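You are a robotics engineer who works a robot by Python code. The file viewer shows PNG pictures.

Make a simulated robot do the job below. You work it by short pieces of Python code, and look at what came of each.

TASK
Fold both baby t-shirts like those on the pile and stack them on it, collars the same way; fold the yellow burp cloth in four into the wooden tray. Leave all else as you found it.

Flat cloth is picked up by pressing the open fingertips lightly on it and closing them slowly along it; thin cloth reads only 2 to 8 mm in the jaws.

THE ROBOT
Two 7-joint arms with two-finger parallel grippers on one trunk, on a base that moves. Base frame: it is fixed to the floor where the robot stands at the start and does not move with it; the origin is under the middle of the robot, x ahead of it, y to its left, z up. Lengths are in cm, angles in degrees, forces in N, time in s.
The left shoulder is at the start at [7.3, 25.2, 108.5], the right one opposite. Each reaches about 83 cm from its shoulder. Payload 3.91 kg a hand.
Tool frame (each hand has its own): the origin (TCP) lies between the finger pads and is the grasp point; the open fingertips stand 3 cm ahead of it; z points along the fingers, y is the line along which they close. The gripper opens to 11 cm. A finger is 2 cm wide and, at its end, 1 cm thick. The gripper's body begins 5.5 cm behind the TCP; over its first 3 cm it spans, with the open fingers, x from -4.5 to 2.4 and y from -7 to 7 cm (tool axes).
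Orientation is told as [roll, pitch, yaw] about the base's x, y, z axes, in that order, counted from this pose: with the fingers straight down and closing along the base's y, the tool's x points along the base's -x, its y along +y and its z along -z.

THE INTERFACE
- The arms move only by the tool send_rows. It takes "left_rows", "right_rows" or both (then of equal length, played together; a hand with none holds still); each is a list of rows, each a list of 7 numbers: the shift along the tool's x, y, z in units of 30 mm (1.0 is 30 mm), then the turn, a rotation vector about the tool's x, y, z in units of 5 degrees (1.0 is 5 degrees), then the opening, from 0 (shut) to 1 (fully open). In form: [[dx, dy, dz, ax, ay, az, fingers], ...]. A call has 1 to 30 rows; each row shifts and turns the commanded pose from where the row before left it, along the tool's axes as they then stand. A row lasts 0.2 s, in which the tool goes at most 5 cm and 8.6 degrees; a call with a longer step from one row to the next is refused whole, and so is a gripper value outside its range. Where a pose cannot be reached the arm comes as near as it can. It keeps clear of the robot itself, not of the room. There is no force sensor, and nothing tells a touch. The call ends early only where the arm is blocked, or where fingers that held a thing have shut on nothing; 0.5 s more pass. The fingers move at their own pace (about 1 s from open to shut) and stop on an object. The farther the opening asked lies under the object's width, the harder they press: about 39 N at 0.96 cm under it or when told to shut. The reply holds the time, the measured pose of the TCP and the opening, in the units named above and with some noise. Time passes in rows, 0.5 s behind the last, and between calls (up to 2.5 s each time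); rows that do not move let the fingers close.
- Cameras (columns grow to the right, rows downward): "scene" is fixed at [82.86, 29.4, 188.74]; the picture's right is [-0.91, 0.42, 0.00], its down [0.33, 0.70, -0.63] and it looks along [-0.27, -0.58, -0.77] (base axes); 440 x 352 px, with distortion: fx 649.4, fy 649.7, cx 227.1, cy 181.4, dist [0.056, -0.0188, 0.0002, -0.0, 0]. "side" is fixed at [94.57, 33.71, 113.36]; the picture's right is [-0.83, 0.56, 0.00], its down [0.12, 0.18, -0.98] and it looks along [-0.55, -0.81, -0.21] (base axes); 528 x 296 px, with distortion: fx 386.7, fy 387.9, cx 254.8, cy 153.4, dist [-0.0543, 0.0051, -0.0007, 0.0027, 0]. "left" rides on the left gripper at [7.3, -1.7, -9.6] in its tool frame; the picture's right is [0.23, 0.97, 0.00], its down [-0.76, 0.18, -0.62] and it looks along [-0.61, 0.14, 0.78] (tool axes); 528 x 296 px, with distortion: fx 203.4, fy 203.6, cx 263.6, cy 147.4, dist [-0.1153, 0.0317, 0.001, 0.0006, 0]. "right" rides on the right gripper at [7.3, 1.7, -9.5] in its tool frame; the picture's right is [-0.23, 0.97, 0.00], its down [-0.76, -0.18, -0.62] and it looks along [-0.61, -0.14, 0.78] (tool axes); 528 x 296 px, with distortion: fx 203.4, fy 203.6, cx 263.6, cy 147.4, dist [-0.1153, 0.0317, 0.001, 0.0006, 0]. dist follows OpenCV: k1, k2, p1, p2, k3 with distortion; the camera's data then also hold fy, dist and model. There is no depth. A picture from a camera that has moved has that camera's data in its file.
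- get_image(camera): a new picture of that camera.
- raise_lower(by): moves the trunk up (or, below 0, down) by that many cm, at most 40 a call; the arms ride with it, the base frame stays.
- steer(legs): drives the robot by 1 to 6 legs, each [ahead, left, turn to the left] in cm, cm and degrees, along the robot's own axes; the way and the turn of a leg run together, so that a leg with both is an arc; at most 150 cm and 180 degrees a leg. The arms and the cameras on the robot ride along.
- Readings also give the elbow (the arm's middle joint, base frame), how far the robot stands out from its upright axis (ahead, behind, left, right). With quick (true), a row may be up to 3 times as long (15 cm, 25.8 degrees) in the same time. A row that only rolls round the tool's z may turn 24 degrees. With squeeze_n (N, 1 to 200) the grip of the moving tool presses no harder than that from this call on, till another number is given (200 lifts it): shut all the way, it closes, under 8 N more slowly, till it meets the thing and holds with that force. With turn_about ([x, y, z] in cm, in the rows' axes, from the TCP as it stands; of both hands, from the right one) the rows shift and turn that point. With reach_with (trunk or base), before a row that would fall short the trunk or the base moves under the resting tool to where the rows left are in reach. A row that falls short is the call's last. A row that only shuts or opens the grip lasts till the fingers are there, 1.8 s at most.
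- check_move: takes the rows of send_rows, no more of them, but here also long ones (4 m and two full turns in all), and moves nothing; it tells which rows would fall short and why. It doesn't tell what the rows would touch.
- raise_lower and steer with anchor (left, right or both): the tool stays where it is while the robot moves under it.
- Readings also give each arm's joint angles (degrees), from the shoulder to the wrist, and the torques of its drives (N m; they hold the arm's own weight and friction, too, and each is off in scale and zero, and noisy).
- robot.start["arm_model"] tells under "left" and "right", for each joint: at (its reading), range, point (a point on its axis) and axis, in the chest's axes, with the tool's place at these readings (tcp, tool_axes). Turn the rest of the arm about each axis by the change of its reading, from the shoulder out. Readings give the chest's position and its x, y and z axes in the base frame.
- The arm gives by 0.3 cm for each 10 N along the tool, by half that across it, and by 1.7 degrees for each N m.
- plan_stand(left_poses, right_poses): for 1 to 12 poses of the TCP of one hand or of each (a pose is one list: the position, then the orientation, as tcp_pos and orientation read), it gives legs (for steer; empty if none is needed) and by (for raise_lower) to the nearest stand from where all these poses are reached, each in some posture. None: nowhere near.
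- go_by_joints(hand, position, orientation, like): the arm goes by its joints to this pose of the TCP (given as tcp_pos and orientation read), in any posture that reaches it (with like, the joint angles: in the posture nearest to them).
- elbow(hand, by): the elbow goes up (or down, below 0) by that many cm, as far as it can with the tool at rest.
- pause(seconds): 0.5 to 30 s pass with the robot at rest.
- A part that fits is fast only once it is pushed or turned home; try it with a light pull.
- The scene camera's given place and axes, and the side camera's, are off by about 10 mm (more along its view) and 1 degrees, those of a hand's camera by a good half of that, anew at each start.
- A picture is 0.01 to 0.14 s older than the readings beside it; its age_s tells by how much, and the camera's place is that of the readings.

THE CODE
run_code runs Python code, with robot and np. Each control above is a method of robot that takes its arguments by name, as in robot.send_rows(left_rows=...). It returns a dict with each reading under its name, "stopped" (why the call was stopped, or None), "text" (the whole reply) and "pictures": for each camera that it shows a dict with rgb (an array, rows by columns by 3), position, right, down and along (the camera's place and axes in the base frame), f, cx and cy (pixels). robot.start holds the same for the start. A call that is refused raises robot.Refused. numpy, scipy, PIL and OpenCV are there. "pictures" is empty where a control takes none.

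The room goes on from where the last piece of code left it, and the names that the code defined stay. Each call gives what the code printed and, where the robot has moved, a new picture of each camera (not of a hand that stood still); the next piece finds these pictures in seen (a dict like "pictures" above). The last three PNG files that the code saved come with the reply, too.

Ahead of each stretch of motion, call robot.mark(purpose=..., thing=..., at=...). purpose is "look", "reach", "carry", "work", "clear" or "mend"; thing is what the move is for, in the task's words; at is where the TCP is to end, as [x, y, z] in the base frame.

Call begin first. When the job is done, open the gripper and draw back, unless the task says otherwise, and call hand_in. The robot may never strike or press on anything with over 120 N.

Request:
begin()

```text
The code runs in /workdir/runs/start0.
t: 0.0
left_tcp_pos: [43.04, -2.34, 103.26]
left_orientation: [0.5, 0.0, -0.2]
left_grip_width: 11.0
left_joint angles: [137.5, 9.7, -85.1, 96.3, -72.7, 96.1, -92.1]
left_joint torques: [16.36, 1.11, 8.63, -2.0, 0.09, -0.17, -0.11]
left_elbow: [39.2, 27.88, 118.4]
right_tcp_pos: [36.75, -47.06, 101.13]
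right_orientation: [-0.1, 0.2, 0.4]
right_grip_width: 11.0
right_joint angles: [46.0, 107.5, -6.0, 117.3, 109.5, -91.1, 23.8]
right_joint torques: [7.02, 15.71, 7.04, -3.68, 0.02, -0.04, -0.27]
right_elbow: [7.72, -57.0, 118.69]
trunk travel left (down, up): [-34.9, 16.5]
robot x, y, heading: [0.1, -0.19, 0.0]
stands out: [48.0, 31.0, 34.0, 64.0]
chest position: [5.6, -0.0, 109.55]
chest axes: [[0.8591, 0.0, -0.5118], [0.0, 1.0, 0.0], [0.5118, 0.0, 0.8591]]
at 0 s; pictures: scene, right, left, side
```

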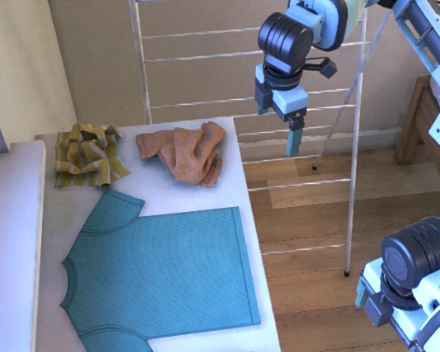

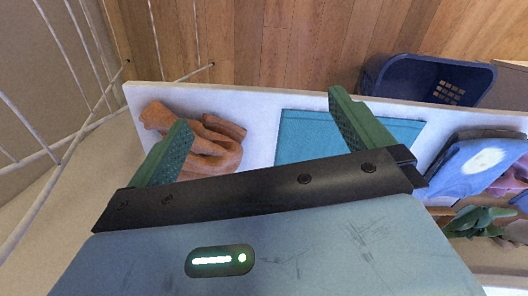

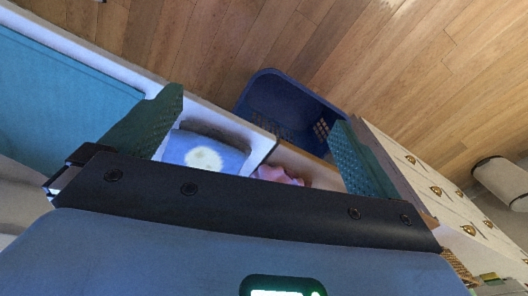

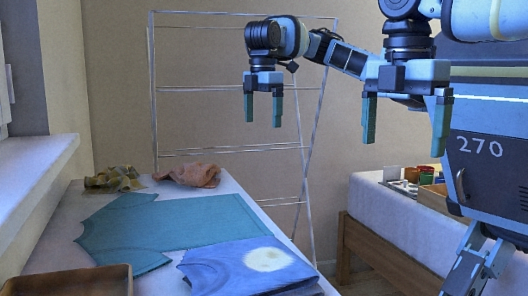

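```python
import cv2, json
from PIL import Image
print(robot.start.keys())
print(robot.start['text'])
for k,v in robot.start['pictures'].items():
    print(k, {a:(b if a!='rgb' else b.shape) for a,b in v.items()})
print(robot.start['arm_model'])
def up(p,name,s=3,box=None):
    im=p['rgb'] if isinstance(p,dict) else p
    if box: im=im[box[1]:box[3],box[0]:box[2]]
    Image.fromarray(cv2.resize(np.ascontiguousarray(im),None,fx=s,fy=s,interpolation=cv2.INTER_CUBIC)).save(name)
P=robot.start['pictures']
up(P['scene'],'a.png',3);up(P['side'],'b.png',3);up(P['right'],'c.png',3)
```

```text
dict_keys(['stopped', 'text', 't', 'left_tcp_pos', 'left_orientation', 'left_grip_width', 'left_joint angles', 'left_joint torques', 'left_elbow', 'right_tcp_pos', 'right_orientation', 'right_grip_width', 'right_joint angles', 'right_joint torques', 'right_elbow', 'trunk travel left (down, up)', 'robot x, y, heading', 'stands out', 'chest position', 'chest axes', 'pictures', 'arm_model'])
t: 0.0
left_tcp_pos: [43.04, -2.34, 103.26]
left_orientation: [0.5, 0.0, -0.2]
left_grip_width: 11.0
left_joint angles: [137.5, 9.7, -85.1, 96.3, -72.7, 96.1, -92.1]
left_joint torques: [16.36, 1.11, 8.63, -2.0, 0.09, -0.17, -0.11]
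left_elbow: [39.2, 27.88, 118.4]
right_tcp_pos: [36.75, -47.06, 101.13]
right_orientation: [-0.1, 0.2, 0.4]
right_grip_width: 11.0
right_joint angles: [46.0, 107.5, -6.0, 117.3, 109.5, -91.1, 23.8]
right_joint torques: [7.02, 15.71, 7.04, -3.68, 0.02, -0.04, -0.27]
right_elbow: [7.72, -57.0, 118.69]
trunk travel left (down, up): [-34.9, 16.5]
robot x, y, heading: [0.1, -0.19, 0.0]
stands out: [48.0, 31.0, 34.0, 64.0]
chest position: [5.6, -0.0, 109.55]
chest axes: [[0.8591, 0.0, -0.5118], [0.0, 1.0, 0.0], [0.5118, 0.0, 0.8591]]
scene {'position': array([ 82.86,  29.4 , 188.74]), 'right': array([-0.9069,  0.4215,  0.    ]), 'down': array([ 0.3256,  0.7006, -0.6349]), 'along': array([-0.2676, -0.5757, -0.7726]), 'f': 649.4, 'cx': 227.1, 'cy': 181.4, 'fy': 649.7, 'dist': array([ 0.056 , -0.0188,  0.0002, -0.    ,  0.    ]), 'model': 'radial', 'age_s': 0.026, 'rgb': (352, 440, 3)}
right {'position': array([ 29.48, -45.45, 110.73]), 'right': array([ 0.2199,  0.9755, -0.0053]), 'down': array([ 0.7658, -0.1692,  0.6203]), 'along': array([ 0.6042, -0.1405, -0.7843]), 'f': 203.4, 'cx': 263.6, 'cy': 147.4, 'fy': 203.6, 'dist': array([-0.1153,  0.0317,  0.001 ,  0.0006,  0.    ]), 'model': 'radial', 'age_s': 0.029, 'rgb': (296, 528, 3)}
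left {'position': array([ 35.8 ,  -4.1 , 112.84]), 'right': array([-0.2238,  0.9746,  0.0058]), 'down': array([0.7631, 0.1715, 0.6231]), 'along': array([ 0.6063,  0.1439, -0.7821]), 'f': 203.4, 'cx': 263.6, 'cy': 147.4, 'fy': 203.6, 'dist': array([-0.1153,  0.0317,  0.001 ,  0.0006,  0.    ]), 'model': 'radial', 'age_s': 0.025, 'rgb': (296, 528, 3)}
side {'position': array([ 94.57,  33.71, 113.36]), 'right': array([-0.8278,  0.561 ,  0.    ]), 'down': array([ 0.1206,  0.178 , -0.9766]), 'along': array([-0.5479, -0.8085, -0.215 ]), 'f': 386.7, 'cx': 254.8, 'cy': 153.4, 'fy': 387.9, 'dist': array([-0.0543,  0.0051, -0.0007,  0.0027,  0.    ]), 'model': 'radial', 'age_s': 0.031, 'rgb': (296, 528, 3)}
{'left': {'at': [137.49, 9.73, -85.1, 96.26, -72.71, 96.11, -92.11], 'range': [[-66.0, 170.0], [-23.0, 147.0], [-147.0, 147.0], [2.0, 144.0], [-164.0, 164.0], [-115.0, 115.0], [-172.0, 172.0]], 'point': [[2.0, 18.2, 0.0], [2.0, 25.2, 0.0], [8.65, 26.89, 7.25], [24.32, 27.88, 24.73], [26.1, 18.28, 27.95], [25.64, -2.49, 30.07], [28.45, -2.45, 25.35]], 'axis': [[0.0, -1.0, 0.0], [-0.7372, 0.0, 0.6757], [-0.666, -0.169, -0.7266], [0.7443, -0.0842, -0.6626], [0.0221, 0.9946, -0.1015], [0.8586, 0.0331, 0.5116], [-0.5117, -0.008, 0.8592]], 'slides': [False, False, False, False, False, False, False], 'tcp': [35.36, -2.34, 13.75], 'tool_axes': [[-0.8592, 0.0037, -0.5116], [-0.0009, 1.0, 0.0088], [0.5117, 0.008, -0.8592]]}, 'right': {'at': [46.04, 107.5, -5.96, 117.32, 109.49, -91.07, 23.79], 'range': [[-66.0, 170.0], [-23.0, 147.0], [-147.0, 147.0], [2.0, 144.0], [-164.0, 164.0], [-115.0, 115.0], [-172.0, 172.0]], 'point': [[2.0, -18.2, 0.0], [2.0, -25.2, 0.0], [-0.16, -34.72, 2.08], [-2.92, -57.03, 8.89], [5.18, -55.59, 15.05], [21.39, -47.02, 25.06], [24.19, -47.04, 20.32]], 'axis':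 [[0.0, -1.0, 0.0], [-0.6942, 0.0, -0.7198], [-0.2165, -0.9537, 0.2088], [-0.6107, 0.2992, 0.7332], [0.7761, 0.4099, 0.4792], [0.352, -0.9121, 0.2102], [0.5087, -0.0021, -0.8609]], 'slides': [False, False, False, False, False, False, False], 'tcp': [31.06, -47.06, 8.7], 'tool_axes': [[-0.8609, -0.0072, -0.5087], [-0.0052, 1.0, -0.0055], [0.5087, -0.0021, -0.8609]]}}
at 0 s; pictures: a.png, b.png, c.png
```

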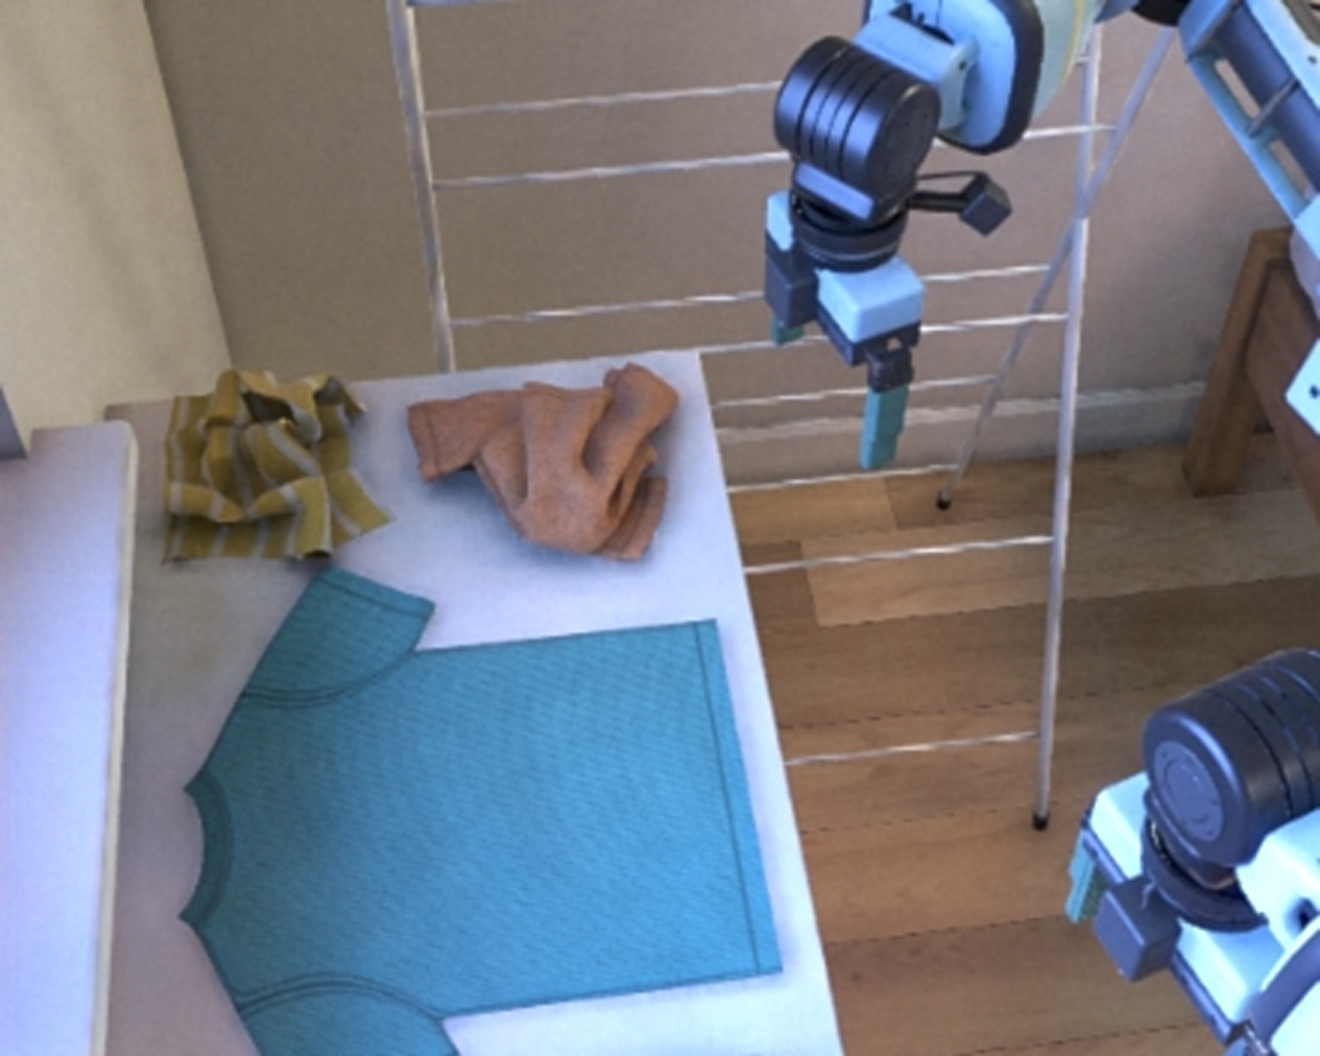

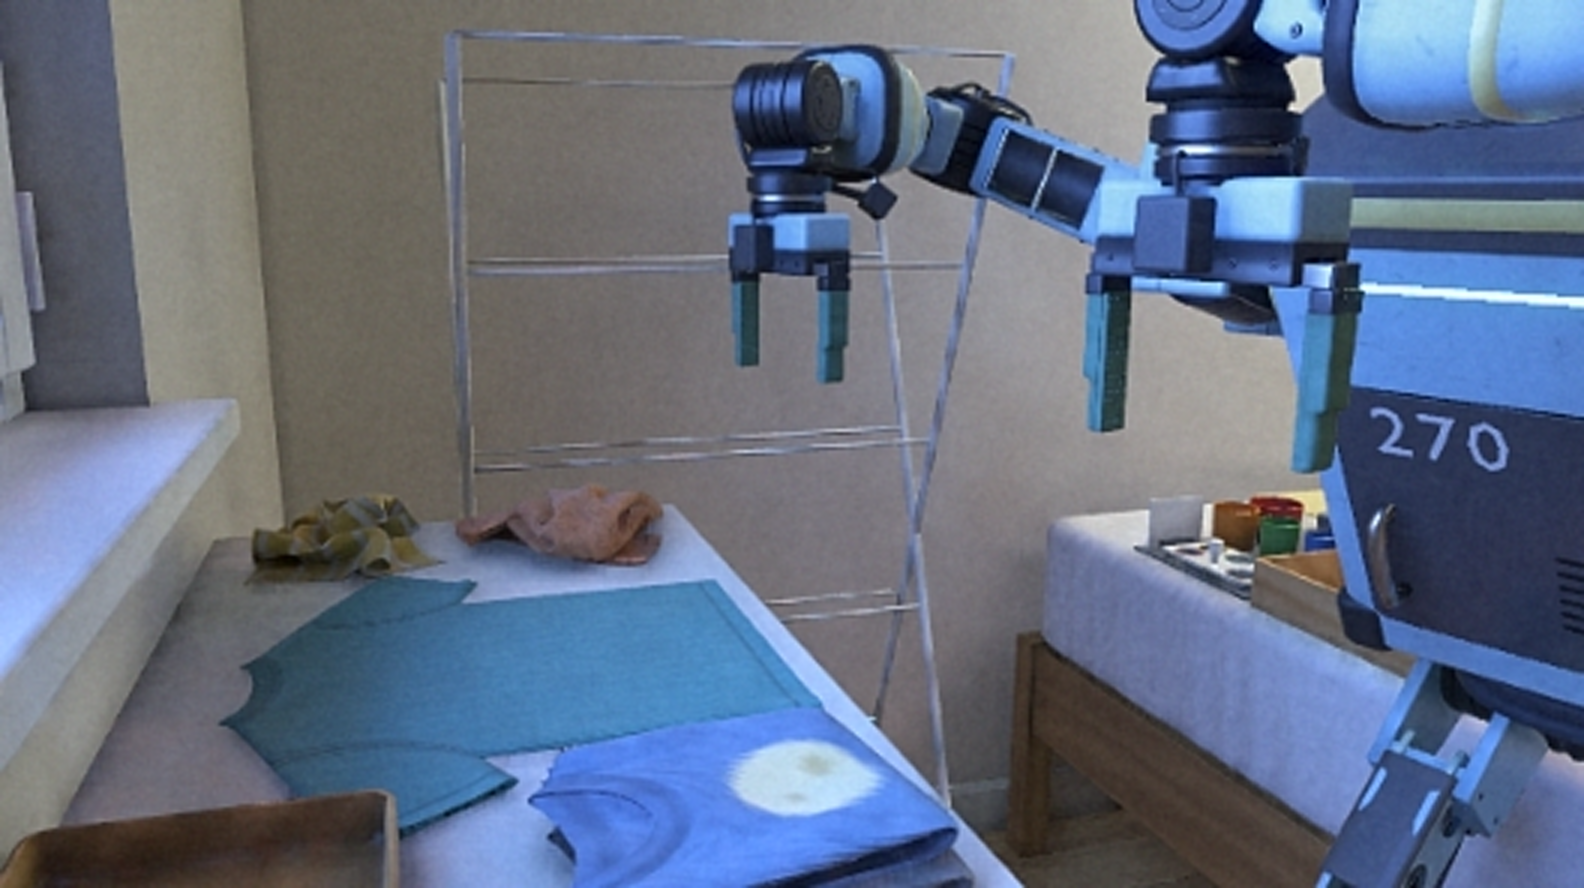

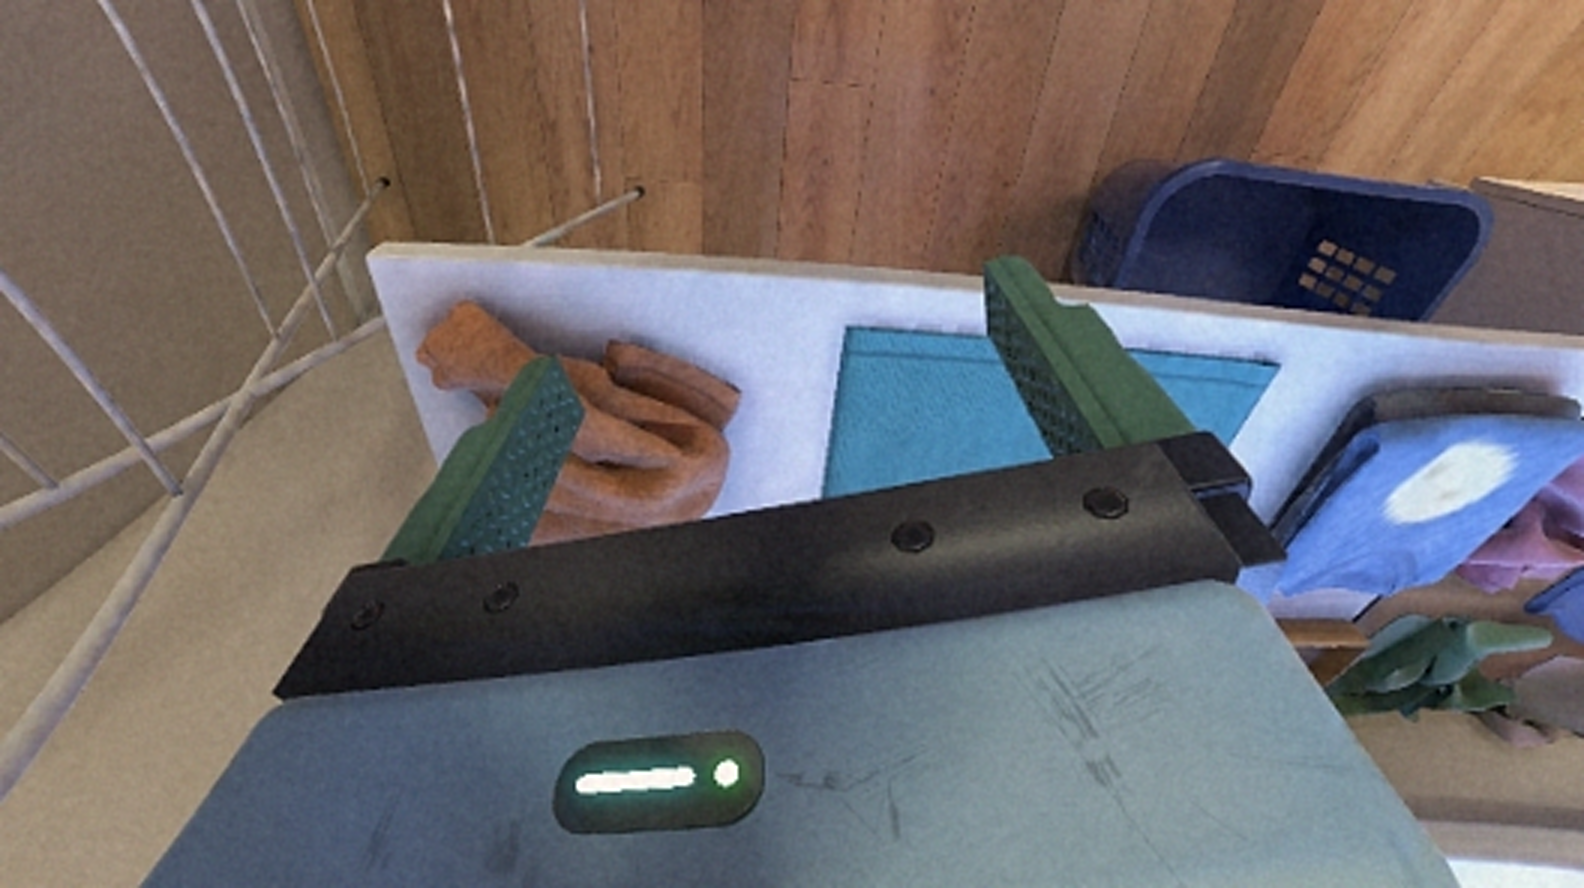

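```python
from scipy.spatial.transform import Rotation as Rot
def Kof(p): return np.array([[p['f'],0,p['cx']],[0,p['fy'],p['cy']],[0,0,1.]])
def Rof(p): return np.array([p['right'],p['down'],p['along']])
def ray(p,uv):
    n=cv2.undistortPointsIter(np.array([[uv]],float),Kof(p),np.array(p['dist'],float),None,None,(3,50,1e-9))[0,0]
    d=Rof(p).T@np.array([n[0],n[1],1.]); return np.array(p['position'],float),d/np.linalg.norm(d)
def proj(p,X):
    X=np.atleast_2d(np.array(X,float)); c=(X-p['position'])@Rof(p).T
    x=c[:,0]/c[:,2];y=c[:,1]/c[:,2];k1,k2,p1,p2,k3=p['dist'];r2=x*x+y*y
    f=1+k1*r2+k2*r2*r2+k3*r2**3
    xd=x*f+2*p1*x*y+p2*(r2+2*x*x); yd=y*f+p1*(r2+2*y*y)+2*p2*x*y
    uv=np.c_[p['f']*xd+p['cx'],p['fy']*yd+p['cy']]
    uv[(c[:,2]<=0)|(r2>4)]=-1e4
    return uv
def tri(obs):
    A=np.zeros((3,3));b=np.zeros(3);rs=[ray(p,uv) for p,uv in obs]
    for o,d in rs:
        M=np.eye(3)-np.outer(d,d);A+=M;b+=M@o
    X=np.linalg.solve(A,b)
    return X.round(2),[round(float(np.linalg.norm(np.cross(X-o,d))),2) for o,d in rs]
def onz(p,uv,z):
    o,d=ray(p,uv);return o+d*(z-o[2])/d[2]
def s3(u,v,s=3): return ((u+.5)/s-.5,(v+.5)/s-.5)
S,D,Rr,Ll=P['scene'],P['side'],P['right'],P['left']
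pts={'hemR':[(S,s3(716,620)),(D,s3(715,580)),(Rr,s3(847,326))],
'hemL':[(S,s3(781,970)),(Rr,s3(1280,364))],
'tabc':[(S,s3(697,351)),(D,s3(672,504)),(Rr,s3(368,258))],
'colR':[(S,s3(186,789)),(D,s3(243,666))],
'colL':[(S,s3(180,916)),(D,s3(220,722))],
'slR':[(S,s3(435,603)),(D,s3(476,582))],
'tabb':[(S,s3(106,407)),(D,s3(216,540))],
'sill':[(S,s3(130,423)),(D,s3(235,401))],
}
for k,o in pts.items():
    print(k,tri(o), tri(o[:2]) if len(o)>2 else '')
up(P['left'],'a.png',3)
```

```text
hemR (array([ 45.62, -45.42,  81.35]), [1.59, 1.34, 0.89]) (array([ 47.6 , -42.06,  83.95]), [0.43, 0.43])
hemL (array([ 53.92, -19.25,  79.13]), [0.36, 0.36]) 
tabc (array([ 35.98, -68.87,  81.98]), [1.23, 1.14, 0.91]) (array([ 37.84, -66.03,  83.69]), [0.52, 0.52])
colR (array([ 83.38, -43.79,  84.1 ]), [0.16, 0.16]) 
colL (array([ 86.16, -35.2 ,  84.2 ]), [0.2, 0.2]) 
slR (array([ 64.37, -50.96,  84.43]), [0.39, 0.39]) 
tabb (array([ 79.56, -78.97,  83.51]), [0.12, 0.12]) 
sill (array([ 79.27, -61.24,  98.87]), [0.34, 0.34])
at 0 s; pictures: a.png
```

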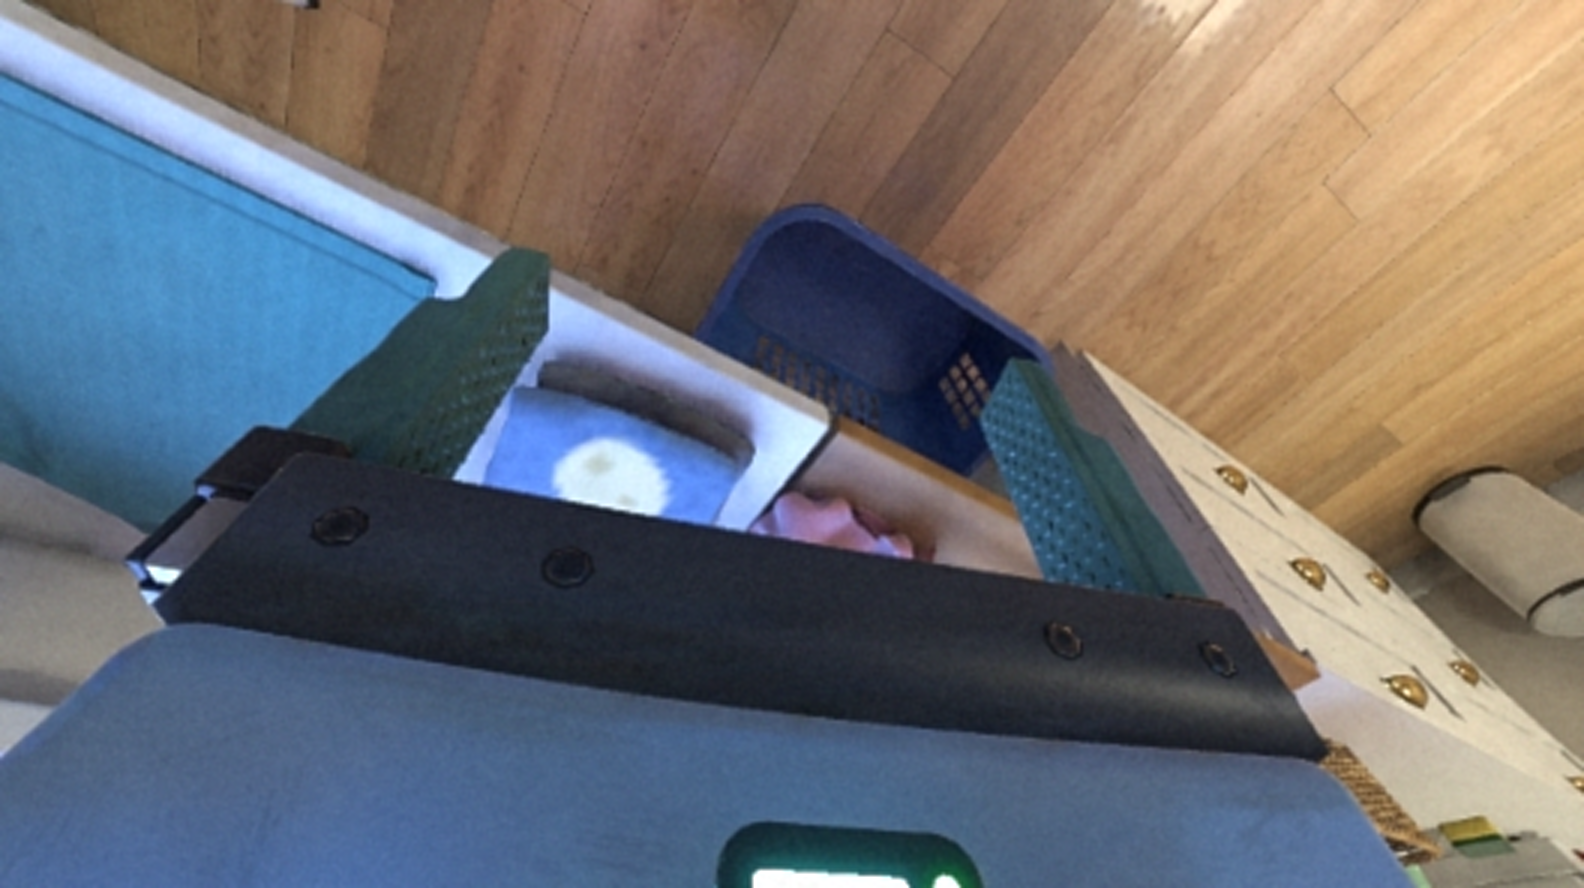

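```python
def avg(cam,n=6):
    ps=[robot.get_image(camera=cam) for i in range(n)]
    p=dict(ps[-1]['pictures'][cam]); p['rgb']=np.mean([q['pictures'][cam]['rgb'].astype(float) for q in ps],0).round().astype(np.uint8)
    p['rd']={k:v for k,v in ps[-1].items() if k not in('pictures','text')}
    return p
A0={c:avg(c) for c in ['scene','side','left','right']}
print(A0['scene']['rd'])
R0=np.diag([-1.,1,-1])
def Rtool(o): return Rot.from_euler('xyz',o,degrees=True).as_matrix()@R0
def tipcorners(rd,h):
    T=np.array(rd[h+'_tcp_pos']);R=Rtool(rd[h+'_orientation']);w=rd[h+'_grip_width']/2
    return np.array([T+R@np.array([x,s*(w+t),3]) for s in(-1,1) for x in(-1,1) for t in(0,1)])
def show(p,name,s=3,box=None,pts=None,grid=0,gamma=1.0,lines=None):
    im=p['rgb']; x0=y0=0
    if box: x0,y0=box[:2]; im=im[box[1]:box[3],box[0]:box[2]]
    im=cv2.resize(np.ascontiguousarray(im),None,fx=s,fy=s,interpolation=cv2.INTER_CUBIC)
    if gamma!=1: im=(255*(im/255.)**gamma).astype(np.uint8)
    f=lambda u,v:(int(round((u-x0+.5)*s-.5)),int(round((v-y0+.5)*s-.5)))
    if grid:
        for u in range((x0//grid+1)*grid,x0+im.shape[1]//s,grid):
            cv2.line(im,f(u,y0),(f(u,y0)[0],8),(255,255,0),1);cv2.putText(im,str(u),(f(u,y0)[0]-12,22),0,.4,(255,255,0),1)
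        for v in range((y0//grid+1)*grid,y0+im.shape[0]//s,grid):
            cv2.line(im,f(x0,v),(8,f(x0,v)[1]),(255,255,0),1);cv2.putText(im,str(v),(10,f(x0,v)[1]+4),0,.4,(255,255,0),1)
    if pts is not None:
        for u,v in proj(p,pts): cv2.circle(im,f(u,v),2,(255,0,0),-1)
    if lines is not None:
        for L in lines:
            q=proj(p,L)
            for a,b in zip(q[:-1],q[1:]): cv2.line(im,f(*a),f(*b),(255,0,0),1)
    if name: Image.fromarray(im).save(name)
    return im
rd=A0['scene']['rd']
tp=np.r_[tipcorners(rd,'left'),tipcorners(rd,'right')]
show(A0['scene'],'a.png',6,(230,60,440,352),tp,10)
show(A0['side'],'b.png',6,(230,50,470,180),tp,10)
show(A0['right'],'c.png',4,(100,40,528,260),tp,10)
```

```text
{'stopped': None, 'taken': ''}
Traceback (most recent call last):
  File "code3", line 34, in <module>
    tp=np.r_[tipcorners(rd,'left'),tipcorners(rd,'right')]
             ~~~~~~~~~~^^^^^^^^^^^
  File "code3", line 12, in tipcorners
    T=np.array(rd[h+'_tcp_pos']);R=Rtool(rd[h+'_orientation']);w=rd[h+'_grip_width']/2
               ~~^^^^^^^^^^^^^^
KeyError: 'left_tcp_pos'
at 0 s; pictures: none, as the robot has not moved
```

```python
rd=robot.start
tp=np.r_[tipcorners(rd,'left'),tipcorners(rd,'right')]
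show(A0['scene'],'a.png',5,(230,60,440,352),tp,10)
show(A0['side'],'b.png',6,(230,50,470,180),tp,10)
show(A0['right'],'c.png',4,(100,40,528,260),tp,10)
for c in A0: print(c,A0[c]['position'],A0[c]['along'])
```

```text
scene [ 82.86  29.4  188.74] [-0.2676 -0.5757 -0.7726]
side [ 94.57  33.71 113.36] [-0.5479 -0.8085 -0.215 ]
left [ 35.8   -4.1  112.84] [ 0.6063  0.1439 -0.7821]
right [ 29.48 -45.45 110.73] [ 0.6042 -0.1405 -0.7843]
at 0 s; pictures: a.png, b.png, c.png
```

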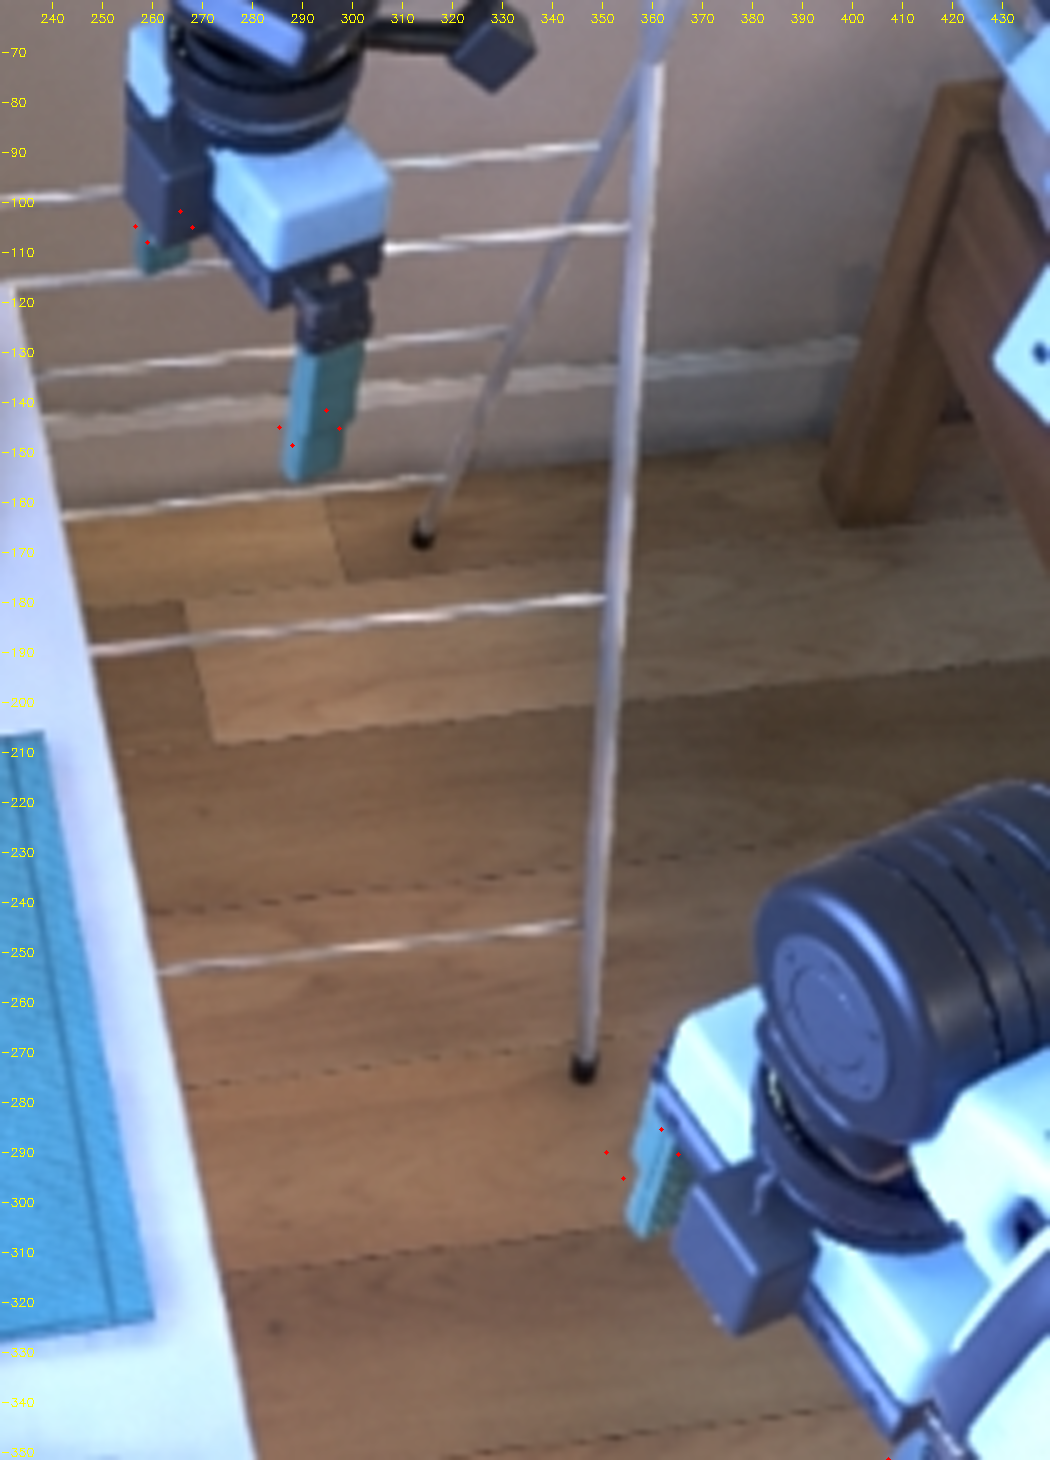

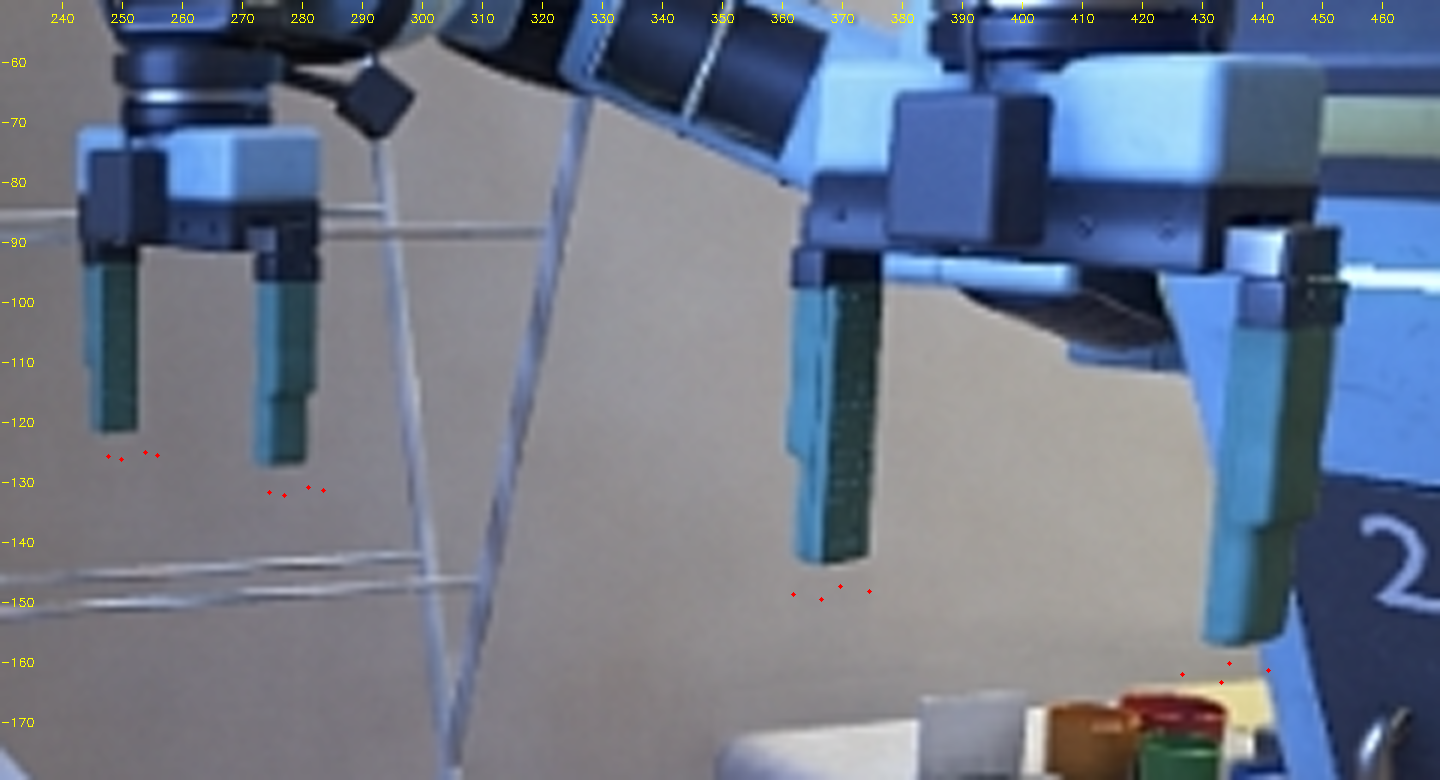

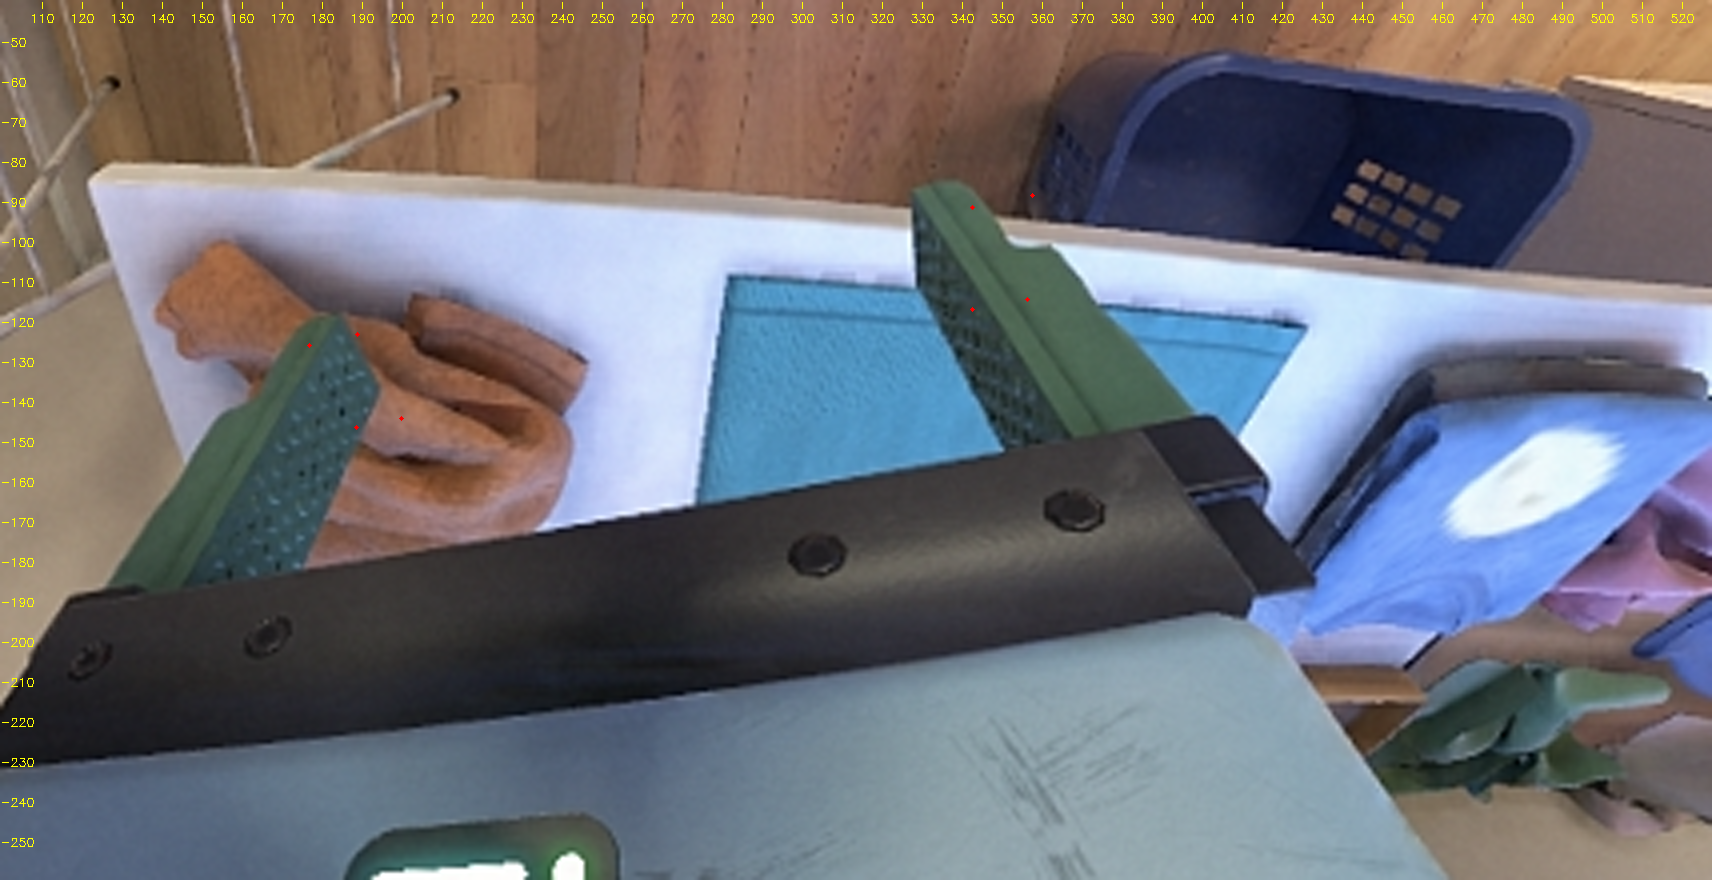

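```python
show(A0['left'],'a.png',4,(0,40,420,260),tp,10)
show(A0['scene'],'b.png',5,(0,100,290,352),None,10)
show(A0['side'],'c.png',5,(0,145,350,296),None,10,gamma=.8)
```

```text
at 0 s; pictures: a.png, b.png, c.png
```

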